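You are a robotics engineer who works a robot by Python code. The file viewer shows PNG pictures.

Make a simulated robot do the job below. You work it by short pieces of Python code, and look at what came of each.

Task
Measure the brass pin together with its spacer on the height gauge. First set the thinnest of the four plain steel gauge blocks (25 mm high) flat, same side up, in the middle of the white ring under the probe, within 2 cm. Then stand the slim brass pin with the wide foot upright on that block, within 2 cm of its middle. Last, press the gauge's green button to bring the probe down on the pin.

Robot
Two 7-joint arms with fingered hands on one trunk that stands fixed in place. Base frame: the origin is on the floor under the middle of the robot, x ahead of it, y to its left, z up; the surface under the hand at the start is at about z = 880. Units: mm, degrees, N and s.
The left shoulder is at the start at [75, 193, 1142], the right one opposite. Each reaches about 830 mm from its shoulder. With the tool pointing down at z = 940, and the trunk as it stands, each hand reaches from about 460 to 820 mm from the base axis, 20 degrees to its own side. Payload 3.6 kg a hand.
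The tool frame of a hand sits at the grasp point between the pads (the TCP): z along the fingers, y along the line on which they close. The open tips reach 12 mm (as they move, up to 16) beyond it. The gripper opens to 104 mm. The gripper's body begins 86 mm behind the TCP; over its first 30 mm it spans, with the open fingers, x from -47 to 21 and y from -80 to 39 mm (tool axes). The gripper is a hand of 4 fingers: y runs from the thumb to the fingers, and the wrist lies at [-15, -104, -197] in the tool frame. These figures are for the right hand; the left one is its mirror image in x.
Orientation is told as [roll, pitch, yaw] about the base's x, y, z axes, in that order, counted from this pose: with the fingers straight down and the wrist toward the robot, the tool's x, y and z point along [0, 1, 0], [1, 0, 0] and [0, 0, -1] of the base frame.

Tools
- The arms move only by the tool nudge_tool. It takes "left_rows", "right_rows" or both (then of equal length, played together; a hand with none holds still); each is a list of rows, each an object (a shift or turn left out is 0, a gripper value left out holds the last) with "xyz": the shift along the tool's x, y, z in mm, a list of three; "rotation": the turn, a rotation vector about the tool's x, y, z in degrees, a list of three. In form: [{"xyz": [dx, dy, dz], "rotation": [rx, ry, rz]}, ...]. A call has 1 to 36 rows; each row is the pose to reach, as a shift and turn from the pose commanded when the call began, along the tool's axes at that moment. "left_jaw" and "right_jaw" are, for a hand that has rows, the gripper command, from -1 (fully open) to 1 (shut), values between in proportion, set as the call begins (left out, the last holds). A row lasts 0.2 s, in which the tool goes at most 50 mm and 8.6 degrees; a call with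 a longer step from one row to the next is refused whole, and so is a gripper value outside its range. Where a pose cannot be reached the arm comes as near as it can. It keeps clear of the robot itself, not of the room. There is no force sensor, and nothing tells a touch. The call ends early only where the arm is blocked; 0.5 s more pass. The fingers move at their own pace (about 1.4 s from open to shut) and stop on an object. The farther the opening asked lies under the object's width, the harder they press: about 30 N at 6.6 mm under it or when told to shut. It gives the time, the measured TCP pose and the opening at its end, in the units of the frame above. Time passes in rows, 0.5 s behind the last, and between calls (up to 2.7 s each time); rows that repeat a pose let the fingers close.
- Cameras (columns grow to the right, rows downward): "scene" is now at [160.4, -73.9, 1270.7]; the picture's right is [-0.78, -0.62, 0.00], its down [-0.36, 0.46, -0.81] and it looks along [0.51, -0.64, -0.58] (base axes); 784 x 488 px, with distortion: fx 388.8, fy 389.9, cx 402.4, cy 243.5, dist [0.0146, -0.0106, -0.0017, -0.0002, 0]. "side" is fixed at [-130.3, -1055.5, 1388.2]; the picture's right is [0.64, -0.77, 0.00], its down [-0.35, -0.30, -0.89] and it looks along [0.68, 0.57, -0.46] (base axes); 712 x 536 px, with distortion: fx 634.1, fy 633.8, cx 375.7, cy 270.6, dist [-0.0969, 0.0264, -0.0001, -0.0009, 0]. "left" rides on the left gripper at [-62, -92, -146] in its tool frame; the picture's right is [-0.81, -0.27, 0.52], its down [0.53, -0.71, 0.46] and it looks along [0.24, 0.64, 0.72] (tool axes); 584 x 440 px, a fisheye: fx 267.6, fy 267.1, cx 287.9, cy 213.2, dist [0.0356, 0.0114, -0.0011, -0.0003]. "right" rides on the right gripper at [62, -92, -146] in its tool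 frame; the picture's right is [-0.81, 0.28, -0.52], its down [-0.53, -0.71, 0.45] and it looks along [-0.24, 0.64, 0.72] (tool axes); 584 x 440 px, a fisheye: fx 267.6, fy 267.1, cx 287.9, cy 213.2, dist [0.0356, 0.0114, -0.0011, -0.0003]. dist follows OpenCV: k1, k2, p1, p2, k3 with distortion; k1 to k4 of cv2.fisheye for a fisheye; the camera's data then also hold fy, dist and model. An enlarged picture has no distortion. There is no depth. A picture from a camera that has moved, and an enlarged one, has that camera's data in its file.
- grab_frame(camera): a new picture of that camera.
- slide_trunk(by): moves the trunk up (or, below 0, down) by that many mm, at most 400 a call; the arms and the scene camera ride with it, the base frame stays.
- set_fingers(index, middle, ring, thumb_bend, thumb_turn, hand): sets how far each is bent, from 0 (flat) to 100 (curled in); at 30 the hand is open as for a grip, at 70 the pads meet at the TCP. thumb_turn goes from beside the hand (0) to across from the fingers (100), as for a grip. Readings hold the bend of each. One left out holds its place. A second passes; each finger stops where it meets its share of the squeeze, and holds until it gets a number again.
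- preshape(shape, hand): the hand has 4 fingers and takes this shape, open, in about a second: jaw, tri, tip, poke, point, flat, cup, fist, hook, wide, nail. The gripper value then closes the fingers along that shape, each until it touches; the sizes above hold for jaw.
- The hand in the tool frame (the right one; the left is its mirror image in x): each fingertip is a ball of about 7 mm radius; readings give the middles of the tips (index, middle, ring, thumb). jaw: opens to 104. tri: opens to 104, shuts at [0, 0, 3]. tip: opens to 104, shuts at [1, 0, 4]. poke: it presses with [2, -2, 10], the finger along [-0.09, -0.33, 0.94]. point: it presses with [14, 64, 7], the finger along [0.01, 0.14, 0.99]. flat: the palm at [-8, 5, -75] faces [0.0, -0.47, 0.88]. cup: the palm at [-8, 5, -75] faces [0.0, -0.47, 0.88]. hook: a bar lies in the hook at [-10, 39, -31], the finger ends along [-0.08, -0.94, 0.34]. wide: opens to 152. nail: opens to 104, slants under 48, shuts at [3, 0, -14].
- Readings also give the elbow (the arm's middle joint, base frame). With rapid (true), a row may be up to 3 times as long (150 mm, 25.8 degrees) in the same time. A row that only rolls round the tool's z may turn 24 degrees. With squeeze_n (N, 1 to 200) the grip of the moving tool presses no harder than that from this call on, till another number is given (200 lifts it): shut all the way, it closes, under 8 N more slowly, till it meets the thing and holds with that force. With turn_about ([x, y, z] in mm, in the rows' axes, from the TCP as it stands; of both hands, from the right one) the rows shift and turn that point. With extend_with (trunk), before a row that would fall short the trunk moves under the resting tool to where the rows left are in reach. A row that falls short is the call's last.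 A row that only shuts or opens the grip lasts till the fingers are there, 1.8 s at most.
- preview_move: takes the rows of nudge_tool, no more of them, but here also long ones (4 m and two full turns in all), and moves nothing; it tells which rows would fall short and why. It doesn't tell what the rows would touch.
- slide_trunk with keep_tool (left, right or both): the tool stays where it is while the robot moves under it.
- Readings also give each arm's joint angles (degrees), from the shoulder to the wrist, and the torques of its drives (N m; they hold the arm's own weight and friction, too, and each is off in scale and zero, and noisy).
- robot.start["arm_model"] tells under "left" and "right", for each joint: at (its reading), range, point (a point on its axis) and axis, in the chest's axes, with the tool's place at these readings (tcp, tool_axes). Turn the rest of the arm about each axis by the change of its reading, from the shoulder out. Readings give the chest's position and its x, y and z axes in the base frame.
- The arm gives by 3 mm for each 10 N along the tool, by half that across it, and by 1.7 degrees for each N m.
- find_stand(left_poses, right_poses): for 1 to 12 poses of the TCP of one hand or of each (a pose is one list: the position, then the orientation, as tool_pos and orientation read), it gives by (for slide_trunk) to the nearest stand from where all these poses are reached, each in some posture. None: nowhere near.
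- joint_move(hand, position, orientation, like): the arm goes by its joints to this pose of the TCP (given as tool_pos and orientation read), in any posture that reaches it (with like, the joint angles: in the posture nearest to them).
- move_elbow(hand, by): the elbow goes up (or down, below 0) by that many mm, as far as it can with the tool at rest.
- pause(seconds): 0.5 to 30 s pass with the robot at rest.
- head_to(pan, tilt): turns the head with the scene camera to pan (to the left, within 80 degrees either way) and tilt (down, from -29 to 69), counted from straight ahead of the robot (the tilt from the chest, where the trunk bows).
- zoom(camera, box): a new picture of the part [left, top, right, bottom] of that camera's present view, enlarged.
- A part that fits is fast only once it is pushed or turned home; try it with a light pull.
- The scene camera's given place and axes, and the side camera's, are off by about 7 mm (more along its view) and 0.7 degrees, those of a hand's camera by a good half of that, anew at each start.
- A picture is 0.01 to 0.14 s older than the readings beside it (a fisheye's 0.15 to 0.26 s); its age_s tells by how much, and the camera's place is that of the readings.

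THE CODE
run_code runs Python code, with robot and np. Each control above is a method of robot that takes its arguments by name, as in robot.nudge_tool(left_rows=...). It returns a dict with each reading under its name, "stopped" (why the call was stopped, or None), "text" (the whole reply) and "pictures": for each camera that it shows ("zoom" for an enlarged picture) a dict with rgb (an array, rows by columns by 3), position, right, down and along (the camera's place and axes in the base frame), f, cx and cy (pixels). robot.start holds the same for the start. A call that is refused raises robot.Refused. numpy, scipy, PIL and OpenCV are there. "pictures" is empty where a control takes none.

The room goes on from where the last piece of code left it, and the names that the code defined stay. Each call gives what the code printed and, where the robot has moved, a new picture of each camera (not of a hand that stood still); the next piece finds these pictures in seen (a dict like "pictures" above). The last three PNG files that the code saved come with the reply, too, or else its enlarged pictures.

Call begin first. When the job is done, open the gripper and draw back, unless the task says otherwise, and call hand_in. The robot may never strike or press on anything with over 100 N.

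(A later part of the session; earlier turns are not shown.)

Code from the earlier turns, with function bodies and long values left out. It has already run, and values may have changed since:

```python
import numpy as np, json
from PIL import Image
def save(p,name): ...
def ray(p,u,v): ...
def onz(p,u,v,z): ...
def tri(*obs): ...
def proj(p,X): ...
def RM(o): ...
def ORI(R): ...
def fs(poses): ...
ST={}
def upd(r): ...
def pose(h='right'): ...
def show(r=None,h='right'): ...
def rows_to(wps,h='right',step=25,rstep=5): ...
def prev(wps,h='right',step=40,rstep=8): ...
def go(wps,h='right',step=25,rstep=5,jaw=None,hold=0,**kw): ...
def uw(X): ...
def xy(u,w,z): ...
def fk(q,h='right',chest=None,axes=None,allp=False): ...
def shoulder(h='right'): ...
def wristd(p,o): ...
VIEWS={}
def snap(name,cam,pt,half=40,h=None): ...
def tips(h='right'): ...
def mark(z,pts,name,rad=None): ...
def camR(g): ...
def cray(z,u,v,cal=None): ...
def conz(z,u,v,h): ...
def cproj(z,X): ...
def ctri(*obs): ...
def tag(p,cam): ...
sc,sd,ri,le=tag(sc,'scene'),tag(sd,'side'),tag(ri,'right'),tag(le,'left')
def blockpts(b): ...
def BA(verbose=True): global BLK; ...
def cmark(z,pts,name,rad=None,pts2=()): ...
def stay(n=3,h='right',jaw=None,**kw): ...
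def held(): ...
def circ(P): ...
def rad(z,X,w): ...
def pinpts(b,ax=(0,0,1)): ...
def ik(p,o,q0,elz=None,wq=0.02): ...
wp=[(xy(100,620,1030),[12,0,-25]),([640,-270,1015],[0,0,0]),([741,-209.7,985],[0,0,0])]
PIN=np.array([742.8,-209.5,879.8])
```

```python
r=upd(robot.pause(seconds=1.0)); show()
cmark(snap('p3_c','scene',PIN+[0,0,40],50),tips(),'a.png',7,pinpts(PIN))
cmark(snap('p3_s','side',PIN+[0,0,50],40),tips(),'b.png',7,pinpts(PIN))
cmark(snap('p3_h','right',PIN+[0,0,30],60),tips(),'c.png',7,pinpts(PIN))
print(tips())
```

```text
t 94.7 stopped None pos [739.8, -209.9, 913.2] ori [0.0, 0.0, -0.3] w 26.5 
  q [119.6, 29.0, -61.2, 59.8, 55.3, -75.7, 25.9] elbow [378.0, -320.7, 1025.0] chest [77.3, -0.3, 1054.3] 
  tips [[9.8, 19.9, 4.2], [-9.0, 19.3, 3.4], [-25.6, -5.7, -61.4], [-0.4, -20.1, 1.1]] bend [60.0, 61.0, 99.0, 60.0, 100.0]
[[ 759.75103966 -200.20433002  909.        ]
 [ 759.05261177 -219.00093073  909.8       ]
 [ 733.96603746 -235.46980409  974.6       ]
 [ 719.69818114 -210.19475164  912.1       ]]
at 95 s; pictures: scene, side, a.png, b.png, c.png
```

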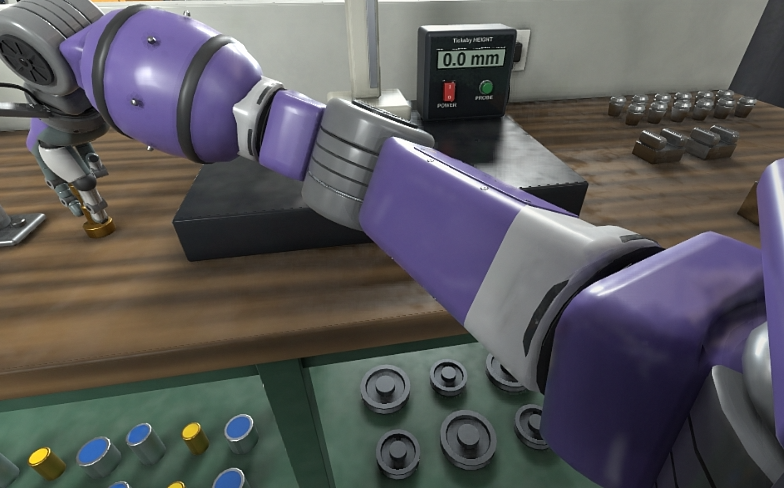

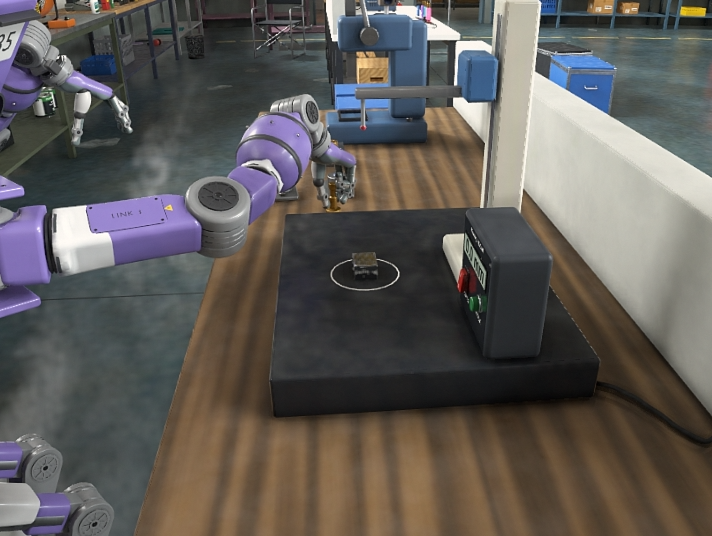

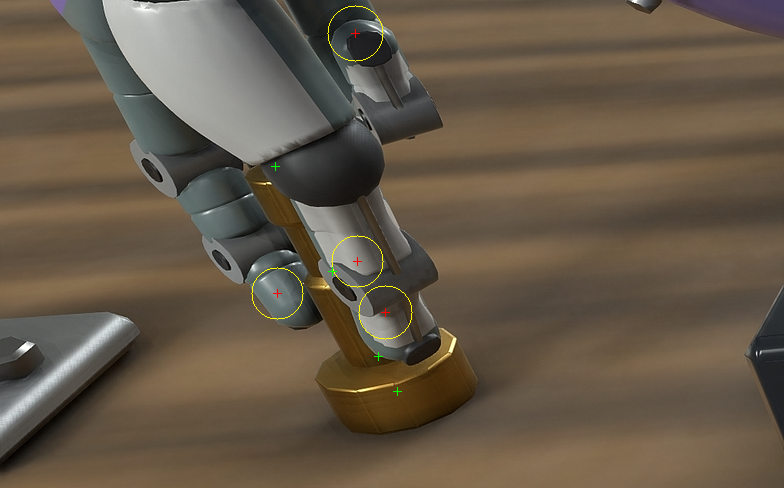

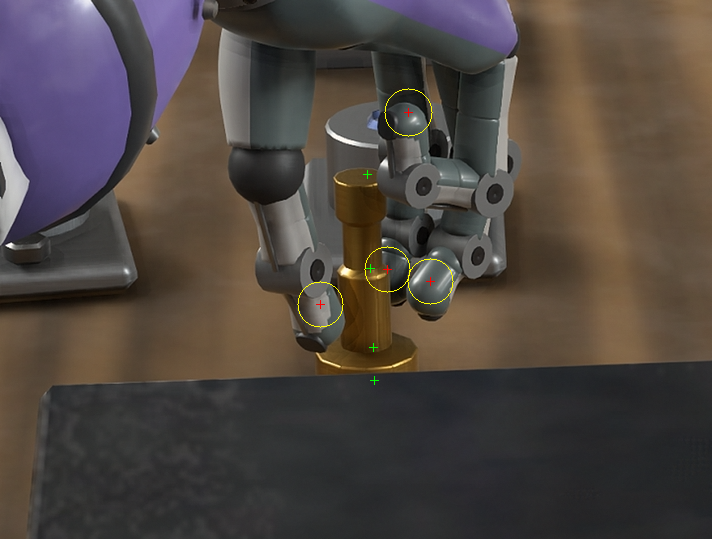

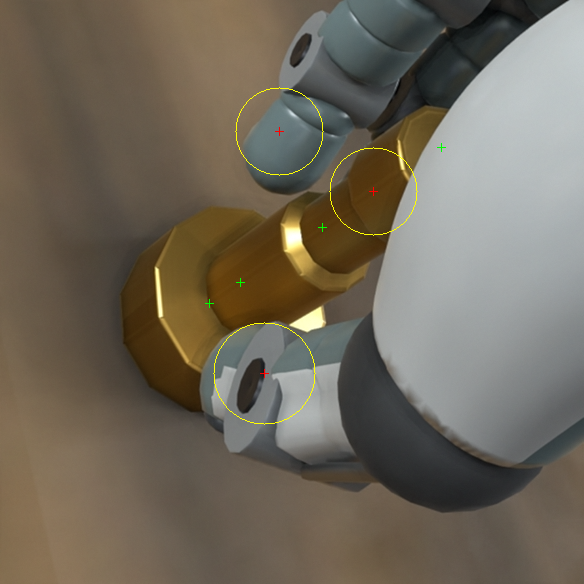

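```python
r=stay(8,jaw=1,squeeze_n=6)
r=stay(4,jaw=1,squeeze_n=14)
cmark(snap('p4_c','scene',PIN+[0,0,40],50),tips(),'a.png',7,pinpts(PIN))
cmark(snap('p4_s','side',PIN+[0,0,50],40),tips(),'b.png',7,pinpts(PIN))
cmark(snap('p4_h','right',PIN+[0,0,30],60),tips(),'c.png',7,pinpts(PIN))
```

```text
t 96.4 stopped None pos [739.8, -210.0, 913.1] ori [0.0, 0.0, -0.3] w 21.9 
  q [119.5, 29.0, -61.2, 59.8, 55.3, -75.7, 25.9] elbow [378.0, -320.7, 1025.0] chest [77.3, -0.4, 1054.4] 
  tips [[8.8, 17.9, 4.3], [-9.1, 18.3, 4.4], [-24.4, -5.0, -63.3], [0.3, -19.1, 3.5]] bend [61.0, 62.0, 100.0, 61.0, 100.0]
t 97.3 stopped None pos [739.7, -210.1, 913.1] ori [0.0, 0.0, -0.3] w 21.5 
  q [119.5, 29.0, -61.2, 59.9, 55.3, -75.7, 25.9] elbow [377.9, -321.0, 1025.1] chest [77.3, -0.4, 1054.4] 
  tips [[8.8, 17.9, 4.3], [-8.6, 16.9, 3.3], [-24.7, -3.1, -65.8], [-0.4, -18.0, 2.3]] bend [61.0, 63.0, 100.0, 61.0, 100.0]
at 97 s; pictures: scene, right, side, a.png, b.png, c.png
```

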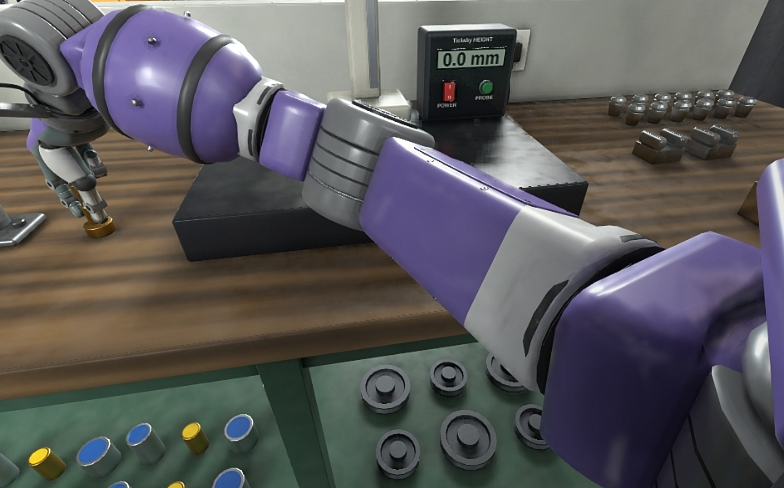

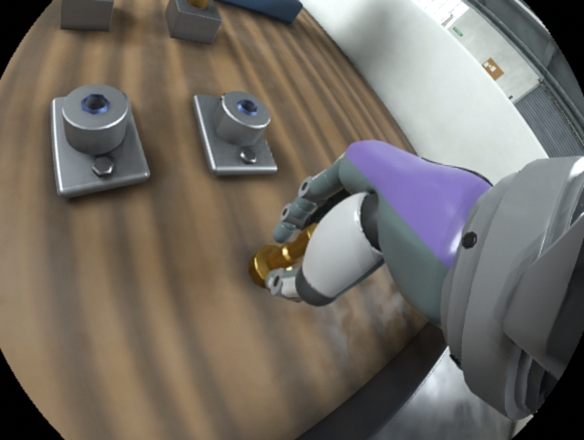

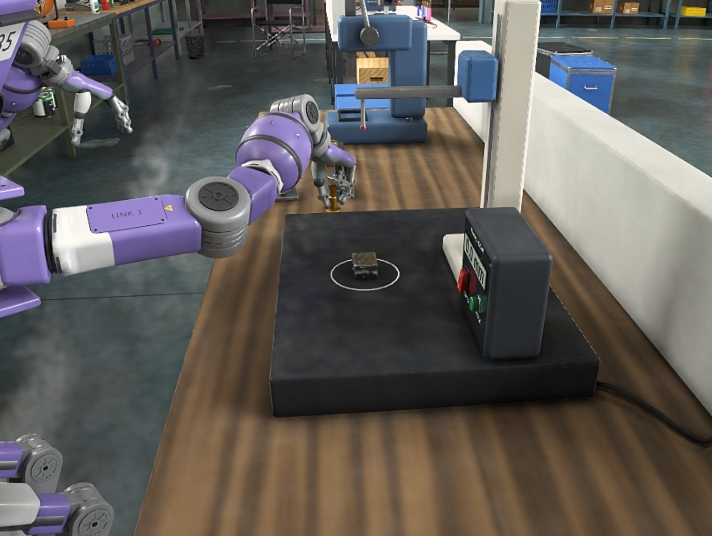

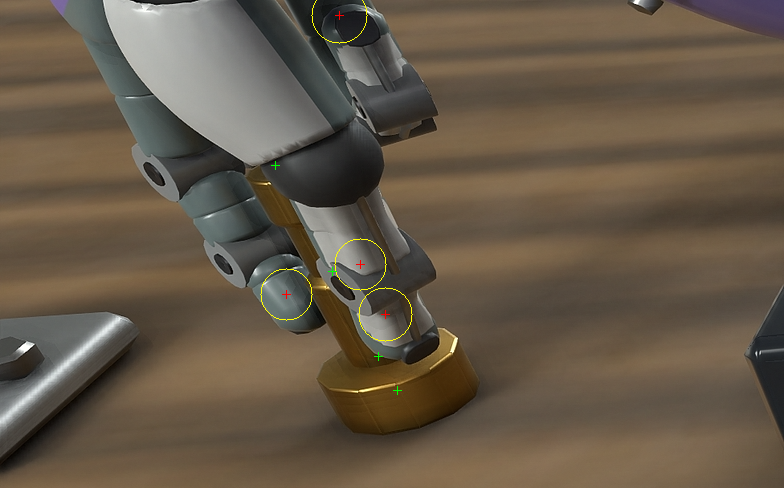

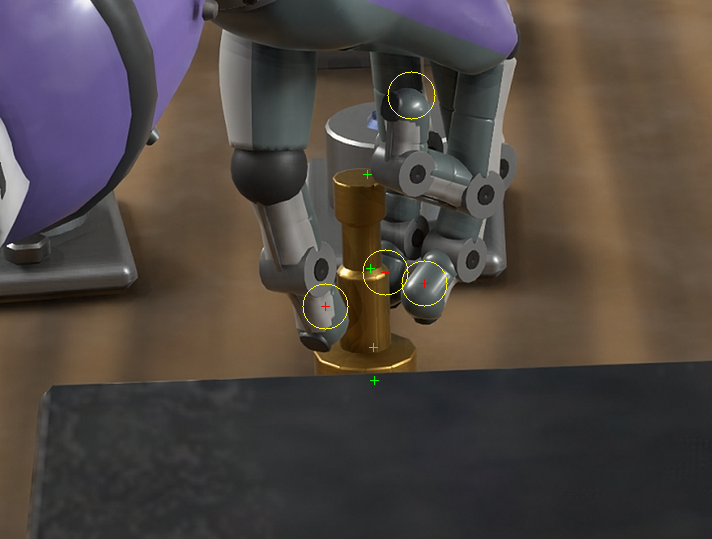

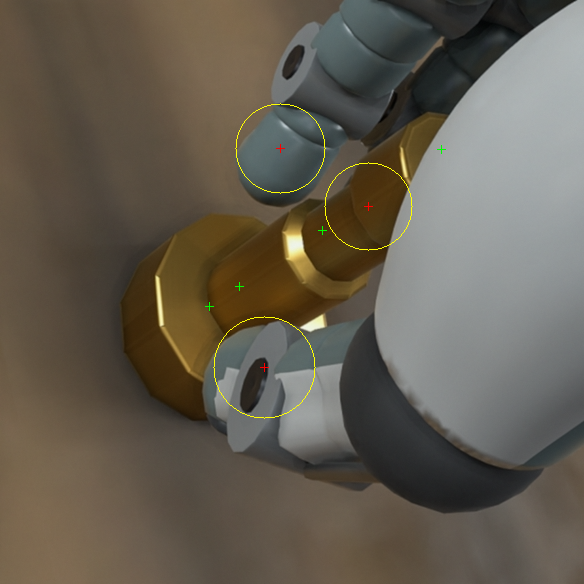

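```python
print(ST['right_joint torques'])
p,R=pose(); GP2=(p,R)
r=go([(p+[0,0,6],R)],step=2,hold=2)
print(ST['right_joint torques'])
cmark(snap('p5_c','scene',PIN+[0,0,40],50),tips(),'a.png',7,pinpts(PIN))
cmark(snap('p5_s','side',PIN+[0,0,50],40),tips(),'b.png',7,pinpts(PIN))
cmark(snap('p5_h','right',PIN+[0,0,36],60),tips(),'c.png',7,pinpts(PIN))
```

```text
[22.9, 0.82, 3.72, 3.32, -0.15, 0.35, 0.09]
t 98.7 stopped None pos [741.4, -209.7, 919.5] ori [0.0, 0.0, -0.3] w 20.9 
  q [120.2, 28.6, -61.0, 59.4, 55.4, -76.3, 25.7] elbow [377.1, -317.4, 1027.6] chest [77.4, -0.4, 1054.3] 
  tips [[8.8, 17.9, 4.3], [-8.6, 16.9, 3.3], [-24.7, -5.2, -65.7], [-0.4, -18.0, 2.3]] bend [61.0, 63.0, 100.0, 62.0, 100.0]
[24.78, 0.34, 4.12, 3.54, -0.28, 0.51, 0.1]
at 99 s; pictures: scene, right, side, a.png, b.png, c.png
```

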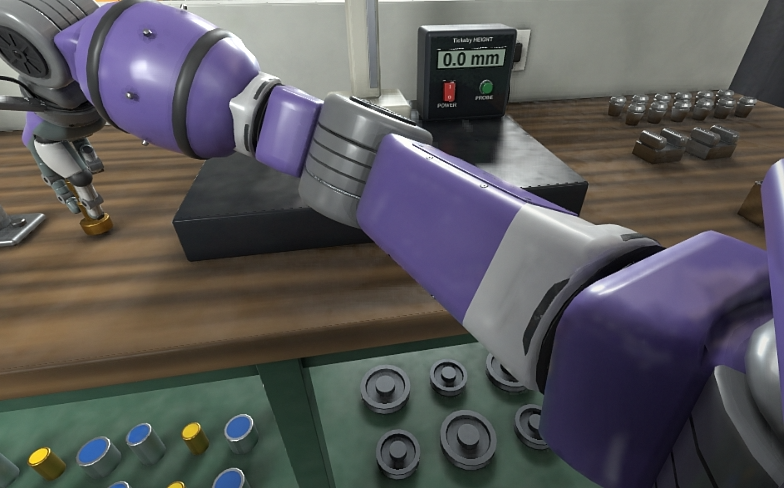

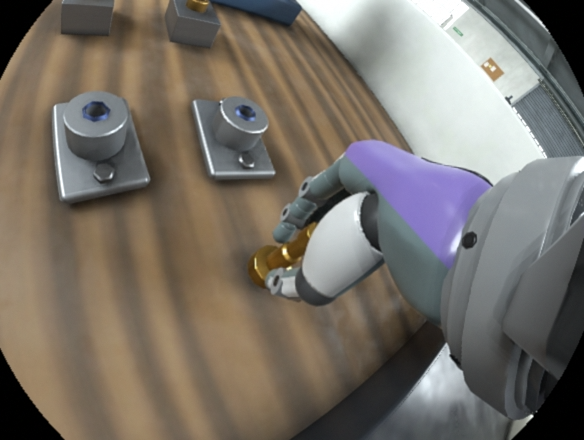

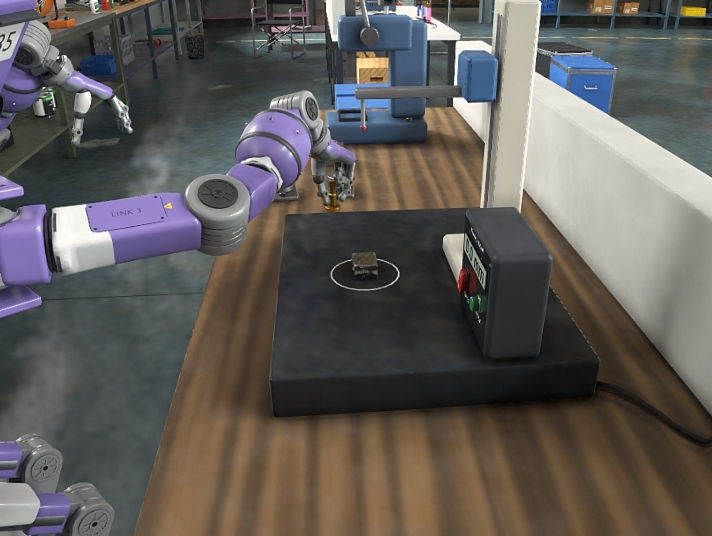

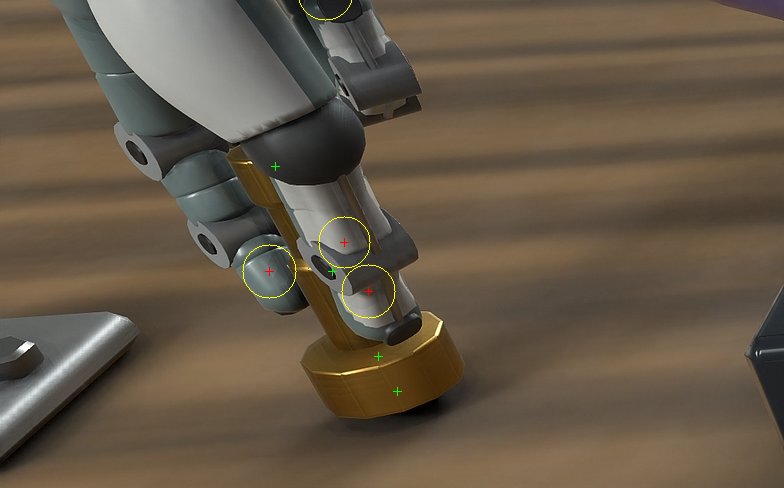

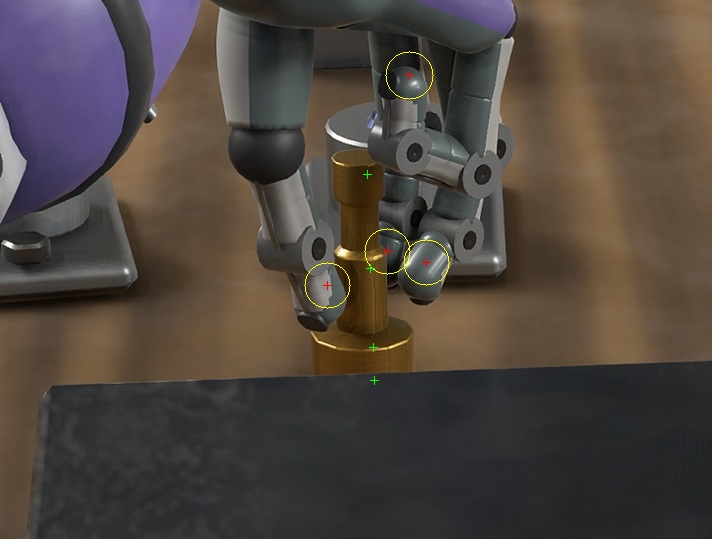

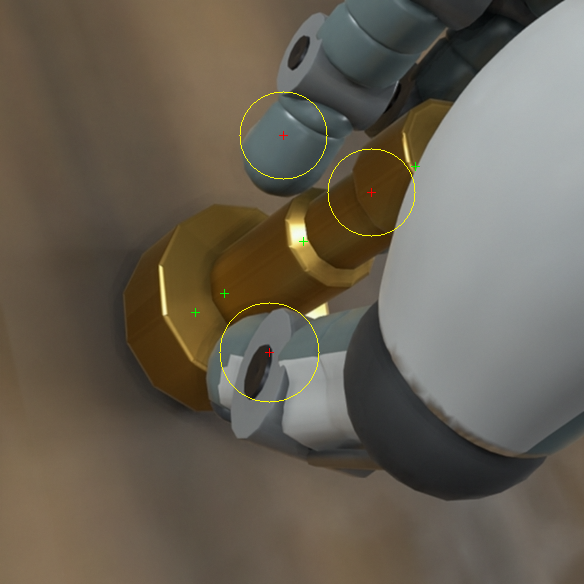

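```python
a=robot.zoom(camera='right',box=[230,200,340,310])['pictures']['zoom']['rgb']
r=upd(robot.pause(seconds=2.5))
b=robot.zoom(camera='right',box=[230,200,340,310])['pictures']['zoom']['rgb']
def goldc(im):
    im=im.astype(float); m=(im[...,0]>60)&(im[...,2]<0.33*im[...,0]); ys,xs=np.nonzero(m); return m.sum(),xs.mean().round(1),ys.mean().round(1)
print(goldc(a),goldc(b),ST['right_gripper_width'])
G0=b
wp=[([741,-210,960],[0,0,0]),([720,-220,1005],[0,0,0]),(xy(130,630,1010),[0,0,-25]),(xy(0,640,1008),[0,0,-45])]
r=prev(wp+[(xy(0,709,1005),[0,0,-45]),(xy(0,709,995),[0,0,-45]),(xy(-70,709,998),[0,0,-45])])
```

```text
(np.int64(30954), np.float64(256.9), np.float64(299.3)) (np.int64(32171), np.float64(254.9), np.float64(299.7)) 20.8
every row is in reach
right fingertips at the last pose, as now bent (base frame): [[470.0, -556.0, 995.0], [456.0, -568.0, 995.0], [429.0, -564.0, 1065.0], [438.0, -537.0, 996.0]]
at 101 s; pictures: scene, side, 227_zoom.png, 229_zoom.png
```

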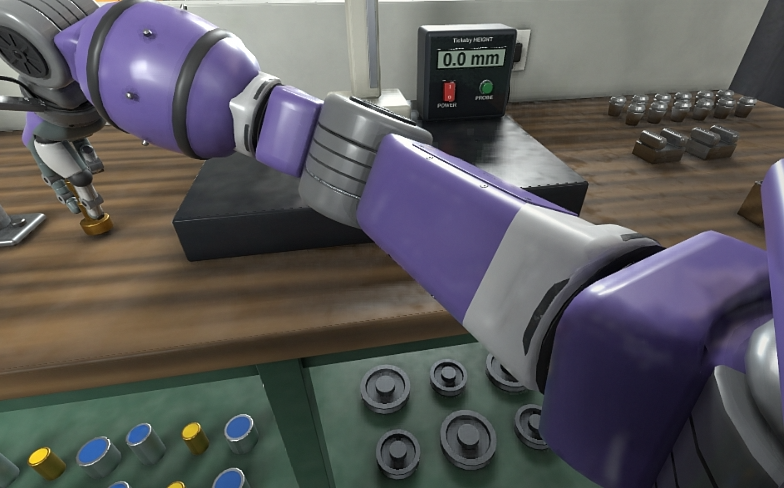

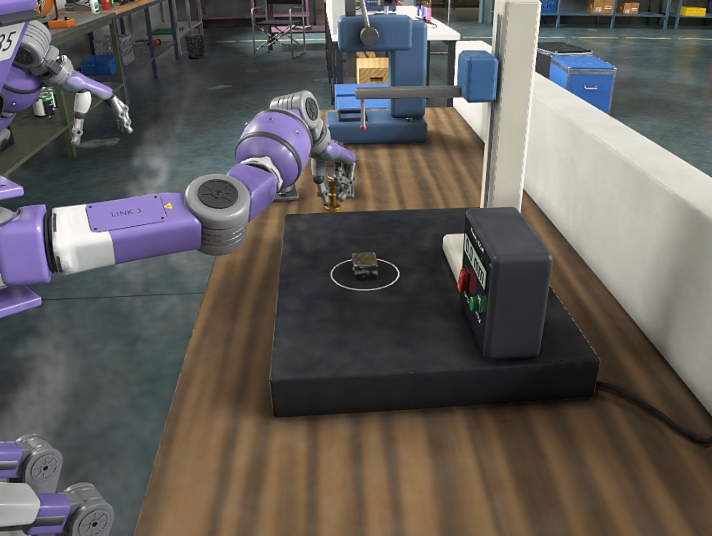

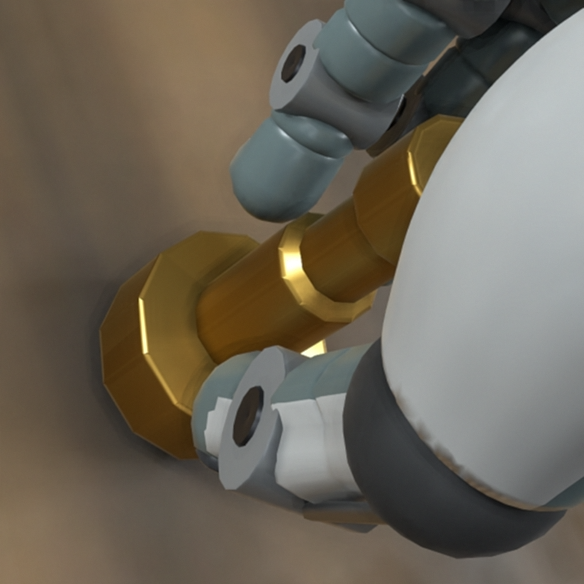

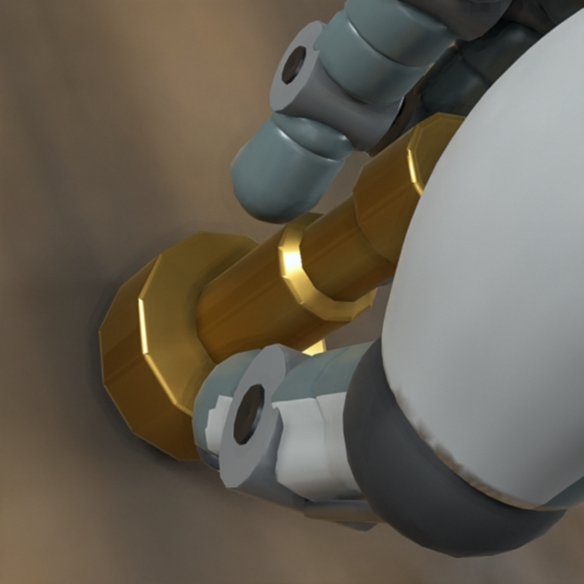

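```python
r=go(wp,step=18,rstep=3.5,hold=1)
p,R=pose()
def heldpin(): 
    p,R=pose(); return [p+R@(GP2[1].T@(x-GP2[0])) for x in pinpts([740.9,-210.2,879.8])]
cmark(snap('q_c','scene',p,45),tips(),'a.png',7,heldpin())
cmark(snap('q_s','side',p,45),tips(),'b.png',7,heldpin())
b=robot.zoom(camera='right',box=[230,200,340,310])['pictures']['zoom']['rgb']; Image.fromarray(b).save('c.png'); print(goldc(b))
```

```text
t 107.3 stopped None pos [449.7, -451.9, 1009.8] ori [0.0, -0.3, -44.9] w 20.2 
  q [121.2, 84.7, -52.5, 114.7, 66.3, -107.0, 62.8] elbow [145.7, -505.1, 1058.8] chest [75.7, 0.1, 1053.1] 
  tips [[8.8, 17.9, 4.3], [-9.7, 16.9, 4.5], [-24.7, -5.2, -65.7], [0.3, -17.7, 1.8]] bend [61.0, 63.0, 100.0, 62.0, 100.0]
(np.int64(13050), np.float64(233.5), np.float64(306.0))
at 107 s; pictures: scene, right, side, a.png, b.png, c.png
```

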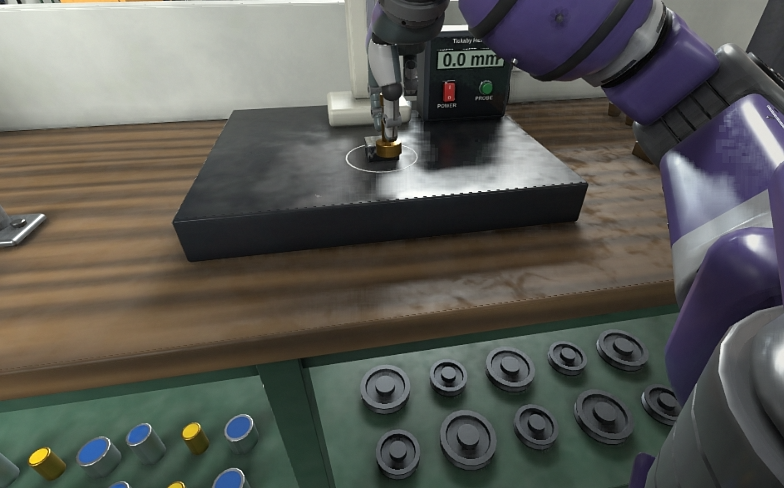

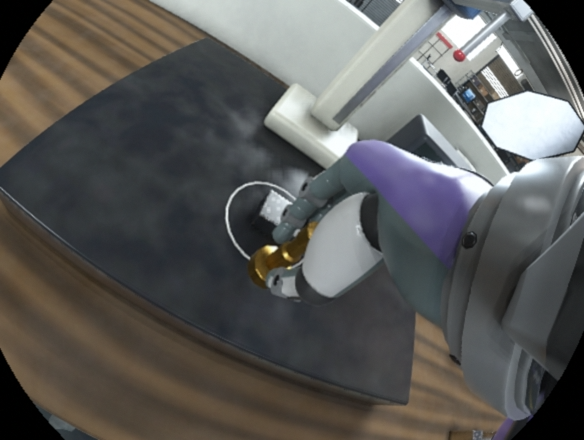

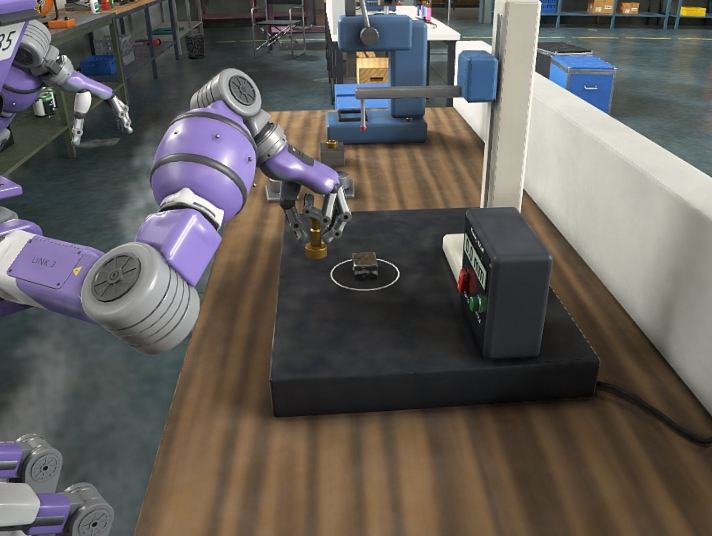

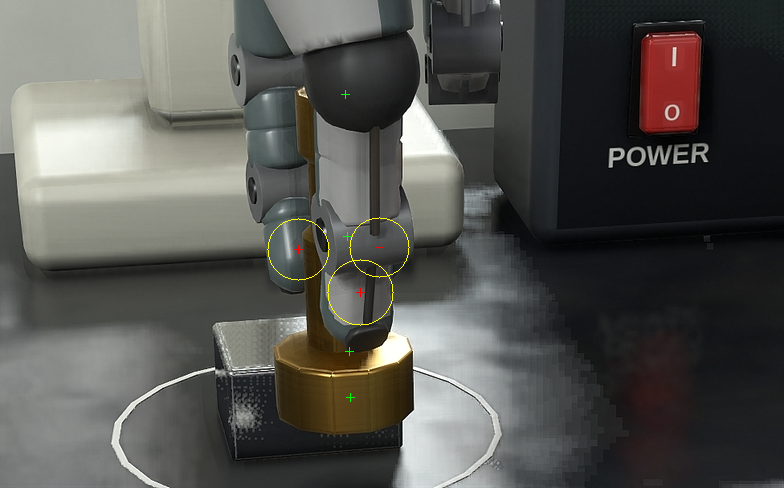

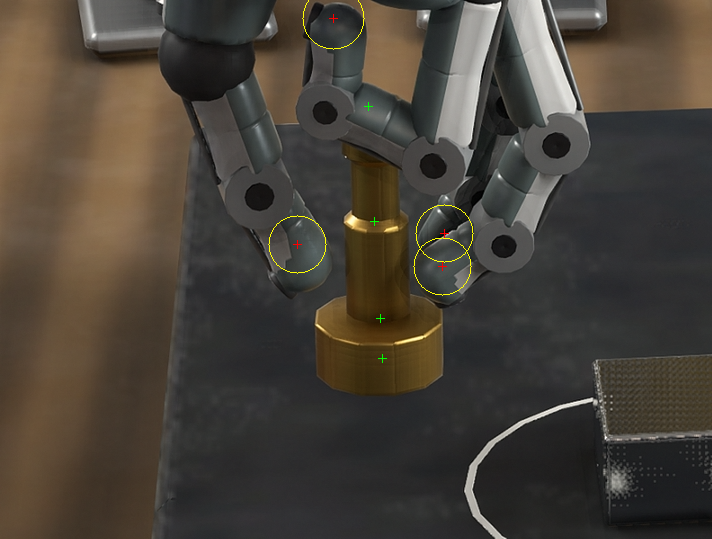

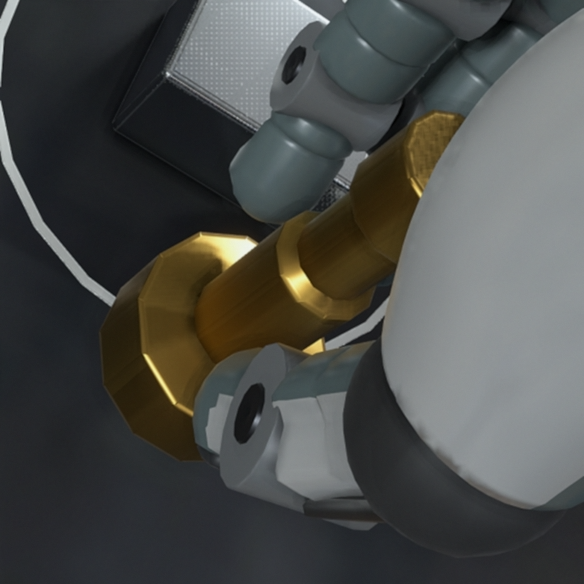

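```python
hz=tag(seen['right'],'right')
print('probe',ctri((hz,459.5,55.5),(VIEWS['pr'],364,307),(sc,393,67)))
PT=np.array([501.8,-501.7,963.0])
OPN=[0,0,-45]
pb=GP2[1].T@(np.array([740.9,-210.2,879.8])-GP2[0])+np.array([0.7,-0.3,0.5]); print(pb)
TPN=PT-RM(OPN)@pb; print(TPN)
r=go([(TPN+[0,0,11],OPN),(TPN+[0,0,7],OPN)],step=12,hold=1)
p,R=pose()
cmark(snap('q_c','scene',PT+[0,0,20],40),tips(),'a.png',7,heldpin()+[PT])
cmark(snap('q_s','side',PT+[0,0,20],45),tips(),'b.png',7,heldpin()+[PT])
```

```text
probe (array([ 502.2, -501.3, 1161.8]), [0.8, 1.4, 0.6])
[ 0.60628453  0.90050715 33.8       ]
[ 500.73453739 -501.49195319  996.8       ]
t 109.0 stopped None pos [503.8, -501.6, 1001.6] ori [-0.1, 0.0, -44.9] w 19.9 
  q [119.7, 78.8, -53.1, 97.8, 59.7, -100.8, 52.0] elbow [177.7, -492.7, 1051.3] chest [75.7, 0.1, 1053.1] 
  tips [[9.0, 17.4, 4.1], [-8.6, 16.9, 3.0], [-24.7, -5.2, -65.7], [-0.1, -17.9, 2.9]] bend [62.0, 63.0, 100.0, 62.0, 100.0]
at 109 s; pictures: scene, right, side, a.png, b.png
```

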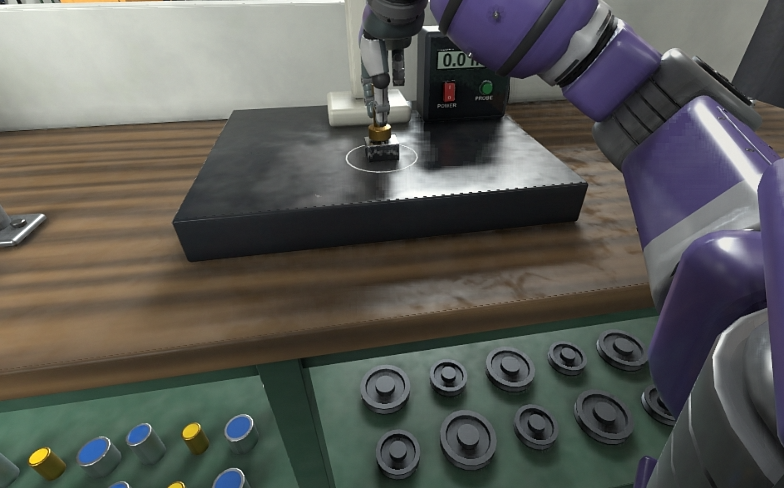

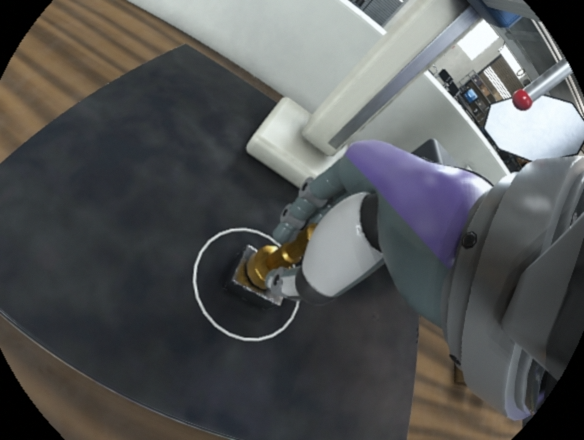

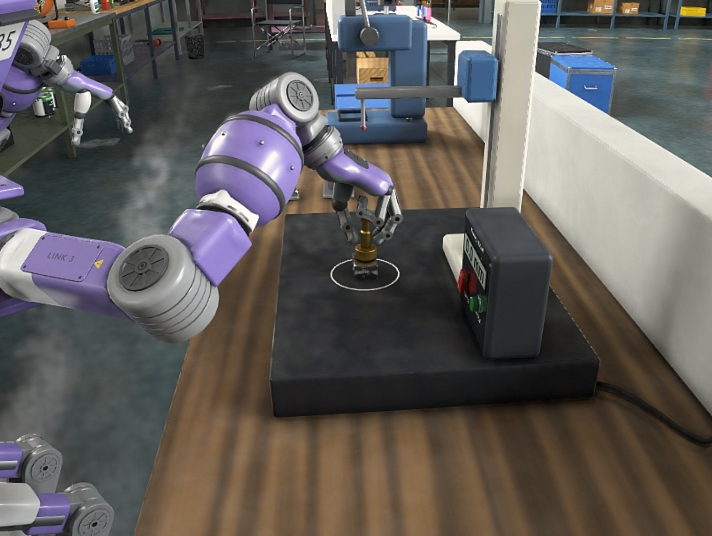

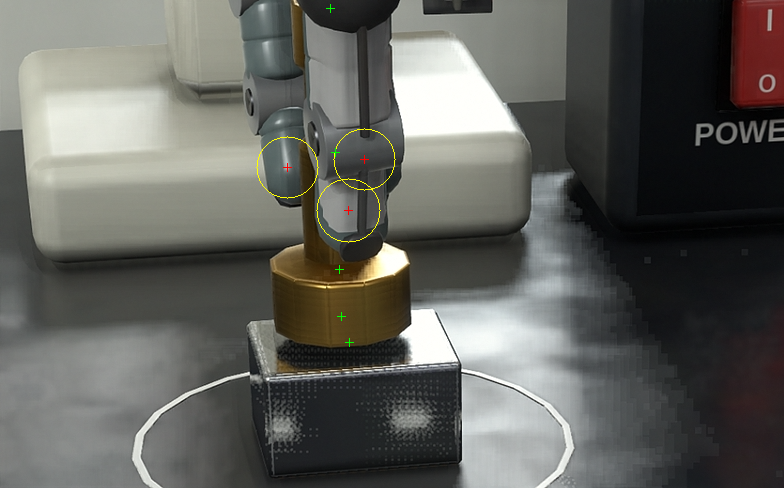

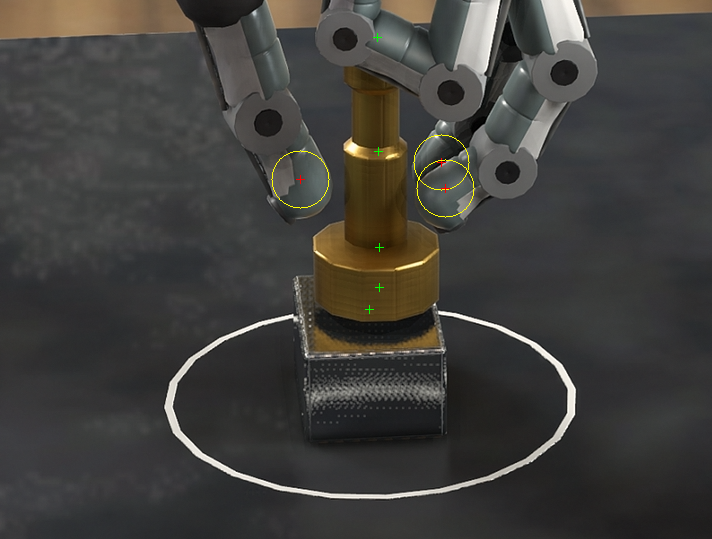

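```python
TPN2=np.array([500.6,-501.8,996.8])
r=go([(TPN2+[0,0,3.5],OPN)],step=2,hold=2); print(ST['right_joint torques'])
cmark(snap('q_c','scene',PT+[0,0,20],40),tips(),'a.png',7,heldpin()+[PT])
cmark(snap('q_s','side',PT+[0,0,20],45),tips(),'b.png',7,heldpin()+[PT])
```

```text
t 109.9 stopped None pos [499.6, -500.6, 999.4] ori [-0.1, 0.0, -44.9] w 19.9 
  q [119.2, 79.7, -53.1, 99.1, 60.2, -100.5, 52.7] elbow [170.5, -494.6, 1050.3] chest [75.7, 0.1, 1053.1] 
  tips [[9.0, 17.4, 4.1], [-9.2, 15.8, 2.3], [-24.7, -5.2, -65.7], [-0.1, -17.9, 2.9]] bend [62.0, 63.0, 100.0, 62.0, 100.0]
[12.06, 1.72, 4.88, 0.37, -0.53, 0.31, 0.05]
at 110 s; pictures: scene, right, side, a.png, b.png
```

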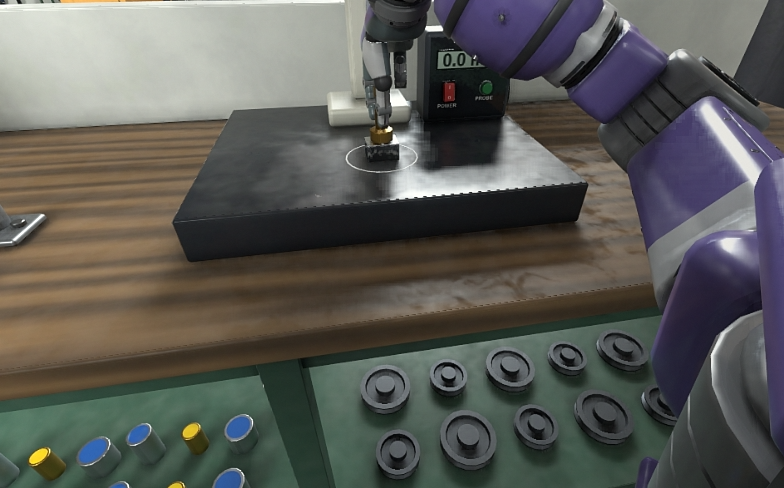

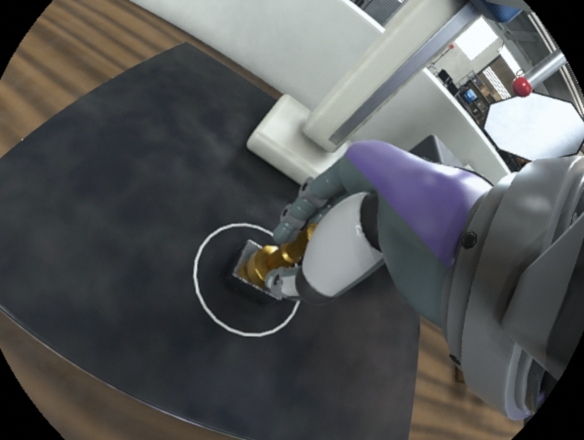

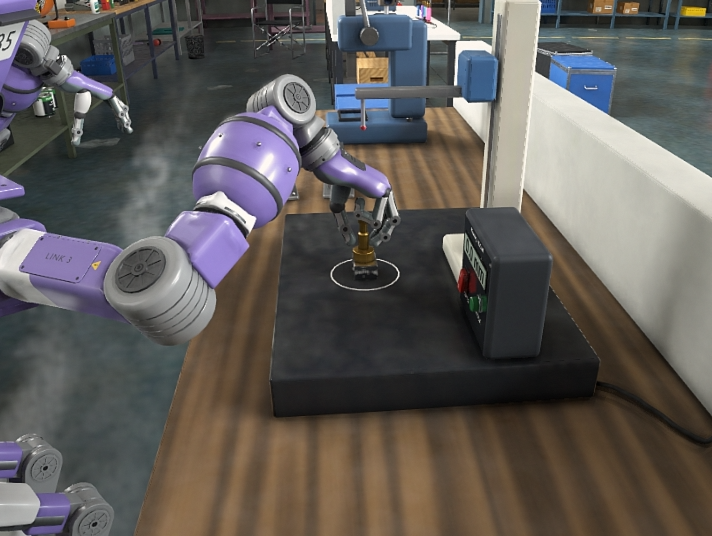

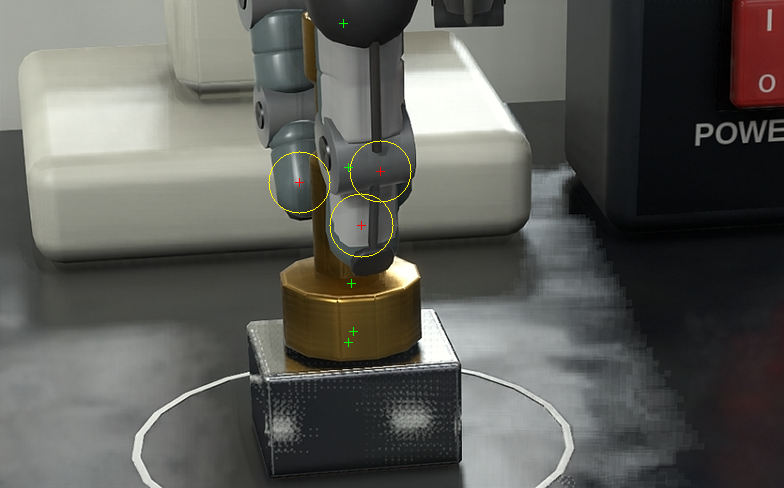

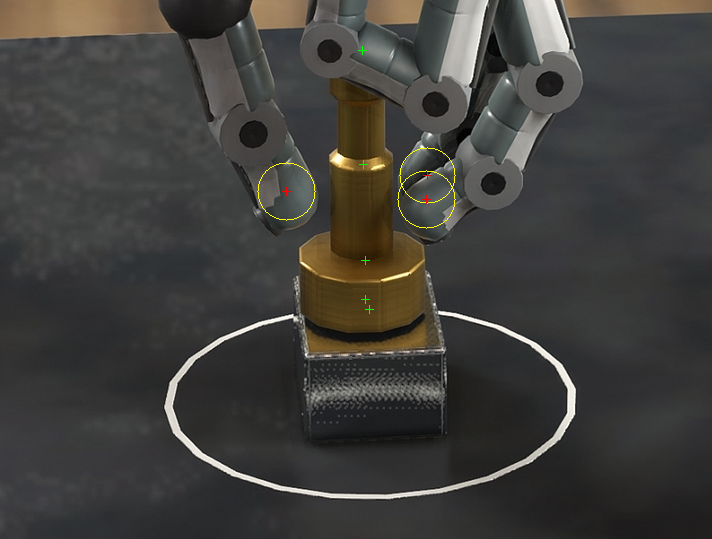

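```python
def rel(xyzs,**kw):
    r=upd(robot.nudge_tool(right_rows=[{'xyz':[float(a) for a in x]} for x in xyzs],**kw)); show(); print(ST['right_joint torques']); return r
r=rel([[0,1.2,0],[0,1.4,0.8],[0,1.4,1.6],[0,1.4,2.4],[0,1.4,3.2],[0,1.4,3.2]])
cmark(snap('q_c','scene',PT+[0,0,20],40),tips(),'a.png',7,heldpin()+[PT])
cmark(snap('q_s','side',PT+[0,0,20],45),tips(),'b.png',7,heldpin()+[PT])
b=robot.zoom(camera='right',box=[230,200,340,310])['pictures']['zoom']['rgb']; Image.fromarray(b).save('c.png')
```

```text
t 111.2 stopped None pos [500.7, -502.7, 999.1] ori [-0.1, -0.2, -45.0] w 19.9 
  q [118.9, 79.8, -53.1, 98.9, 60.0, -100.0, 52.7] elbow [172.0, -493.4, 1051.3] chest [75.7, 0.2, 1053.1] 
  tips [[9.0, 17.4, 4.1], [-9.2, 15.8, 2.3], [-24.7, -5.2, -65.7], [-0.1, -17.9, 2.9]] bend [62.0, 63.0, 100.0, 62.0, 100.0]
[11.14, 1.6, 4.4, 0.58, -0.38, 0.21, 0.05]
at 111 s; pictures: scene, side, a.png, b.png, c.png
```

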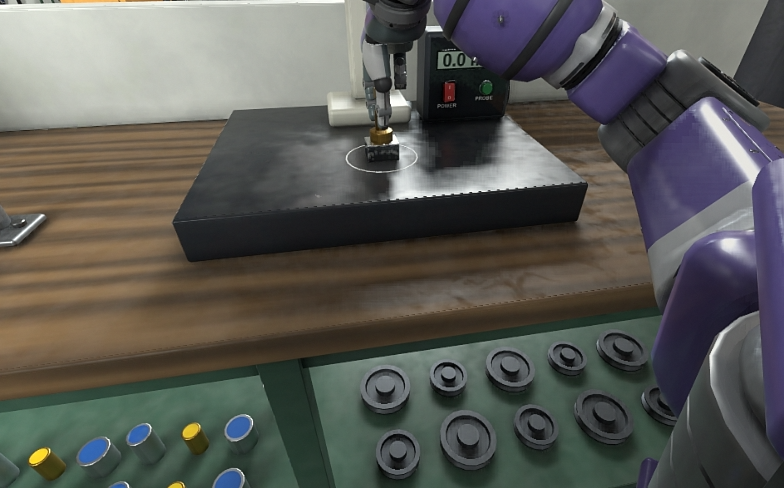

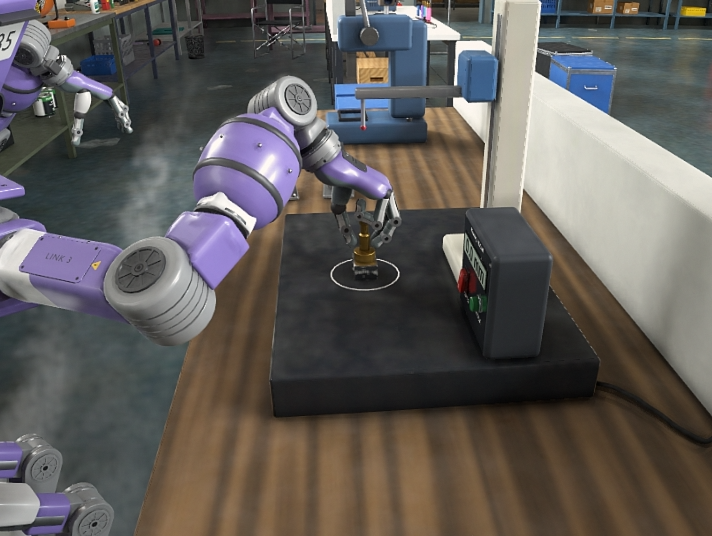

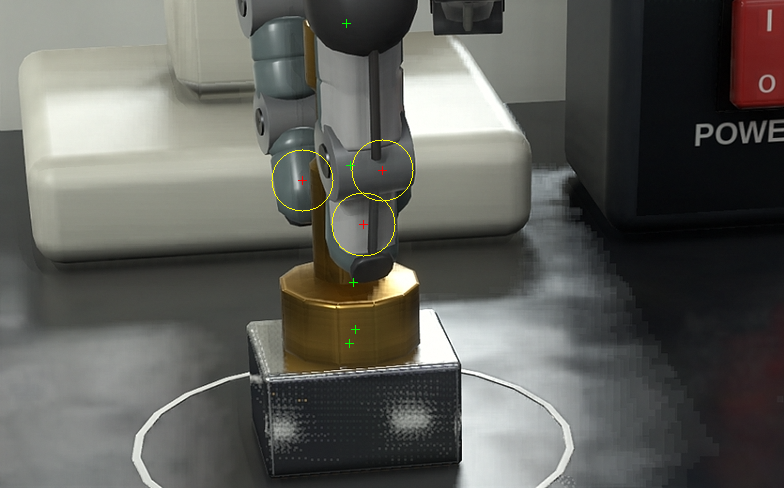

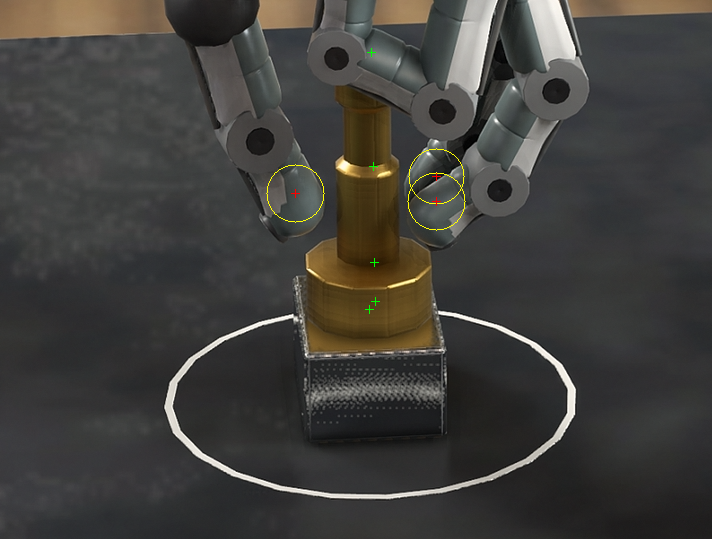

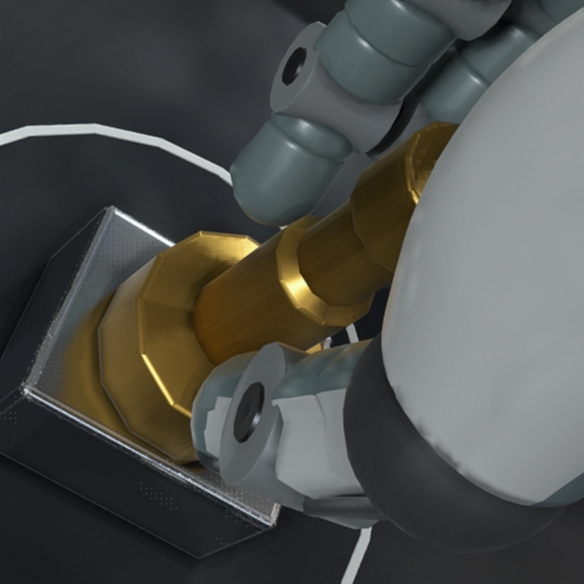

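```python
r=stay(3,jaw=1,squeeze_n=4)
r=stay(4,jaw=0.25)
r=stay(4,jaw=-0.4)
cmark(snap('q_c','scene',PT+[0,0,30],45),tips(),'a.png',7,[PT])
cmark(snap('q_s','side',PT+[0,0,30],50),tips(),'b.png',7,[PT])
```

```text
t 112.3 stopped None pos [500.7, -502.7, 998.9] ori [-0.1, -0.1, -45.0] w 21.8 
  q [118.9, 79.8, -53.1, 98.9, 60.0, -100.0, 52.7] elbow [172.0, -493.4, 1051.3] chest [75.7, 0.2, 1053.1] 
  tips [[9.2, 17.7, 3.7], [-8.9, 17.1, 3.3], [-24.7, -4.8, -65.3], [-0.1, -19.0, 2.9]] bend [61.0, 63.0, 100.0, 61.0, 100.0]
t 114.2 stopped None pos [500.3, -502.5, 998.6] ori [-0.1, -0.1, -45.0] w 37.9 
  q [118.7, 79.9, -53.2, 99.0, 60.1, -99.9, 52.8] elbow [170.2, -496.3, 1050.1] chest [75.7, 0.2, 1053.1] 
  tips [[8.9, 26.5, 4.2], [-9.7, 26.7, 3.9], [-25.6, -6.8, -55.8], [0.0, -27.5, 3.3]] bend [55.0, 56.0, 95.0, 55.0, 100.0]
t 115.8 stopped None pos [500.3, -502.5, 998.5] ori [-0.1, -0.1, -45.0] w 72.9 
  q [118.7, 79.8, -53.2, 99.0, 60.1, -99.9, 52.8] elbow [170.2, -496.3, 1050.1] chest [75.7, 0.2, 1053.1] 
  tips [[8.9, 42.9, 4.1], [-8.5, 42.9, 4.1], [-25.6, -6.8, -55.8], [-0.5, -44.8, 3.1]] bend [42.0, 42.0, 95.0, 42.0, 99.0]
at 116 s; pictures: scene, right, side, a.png, b.png
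```

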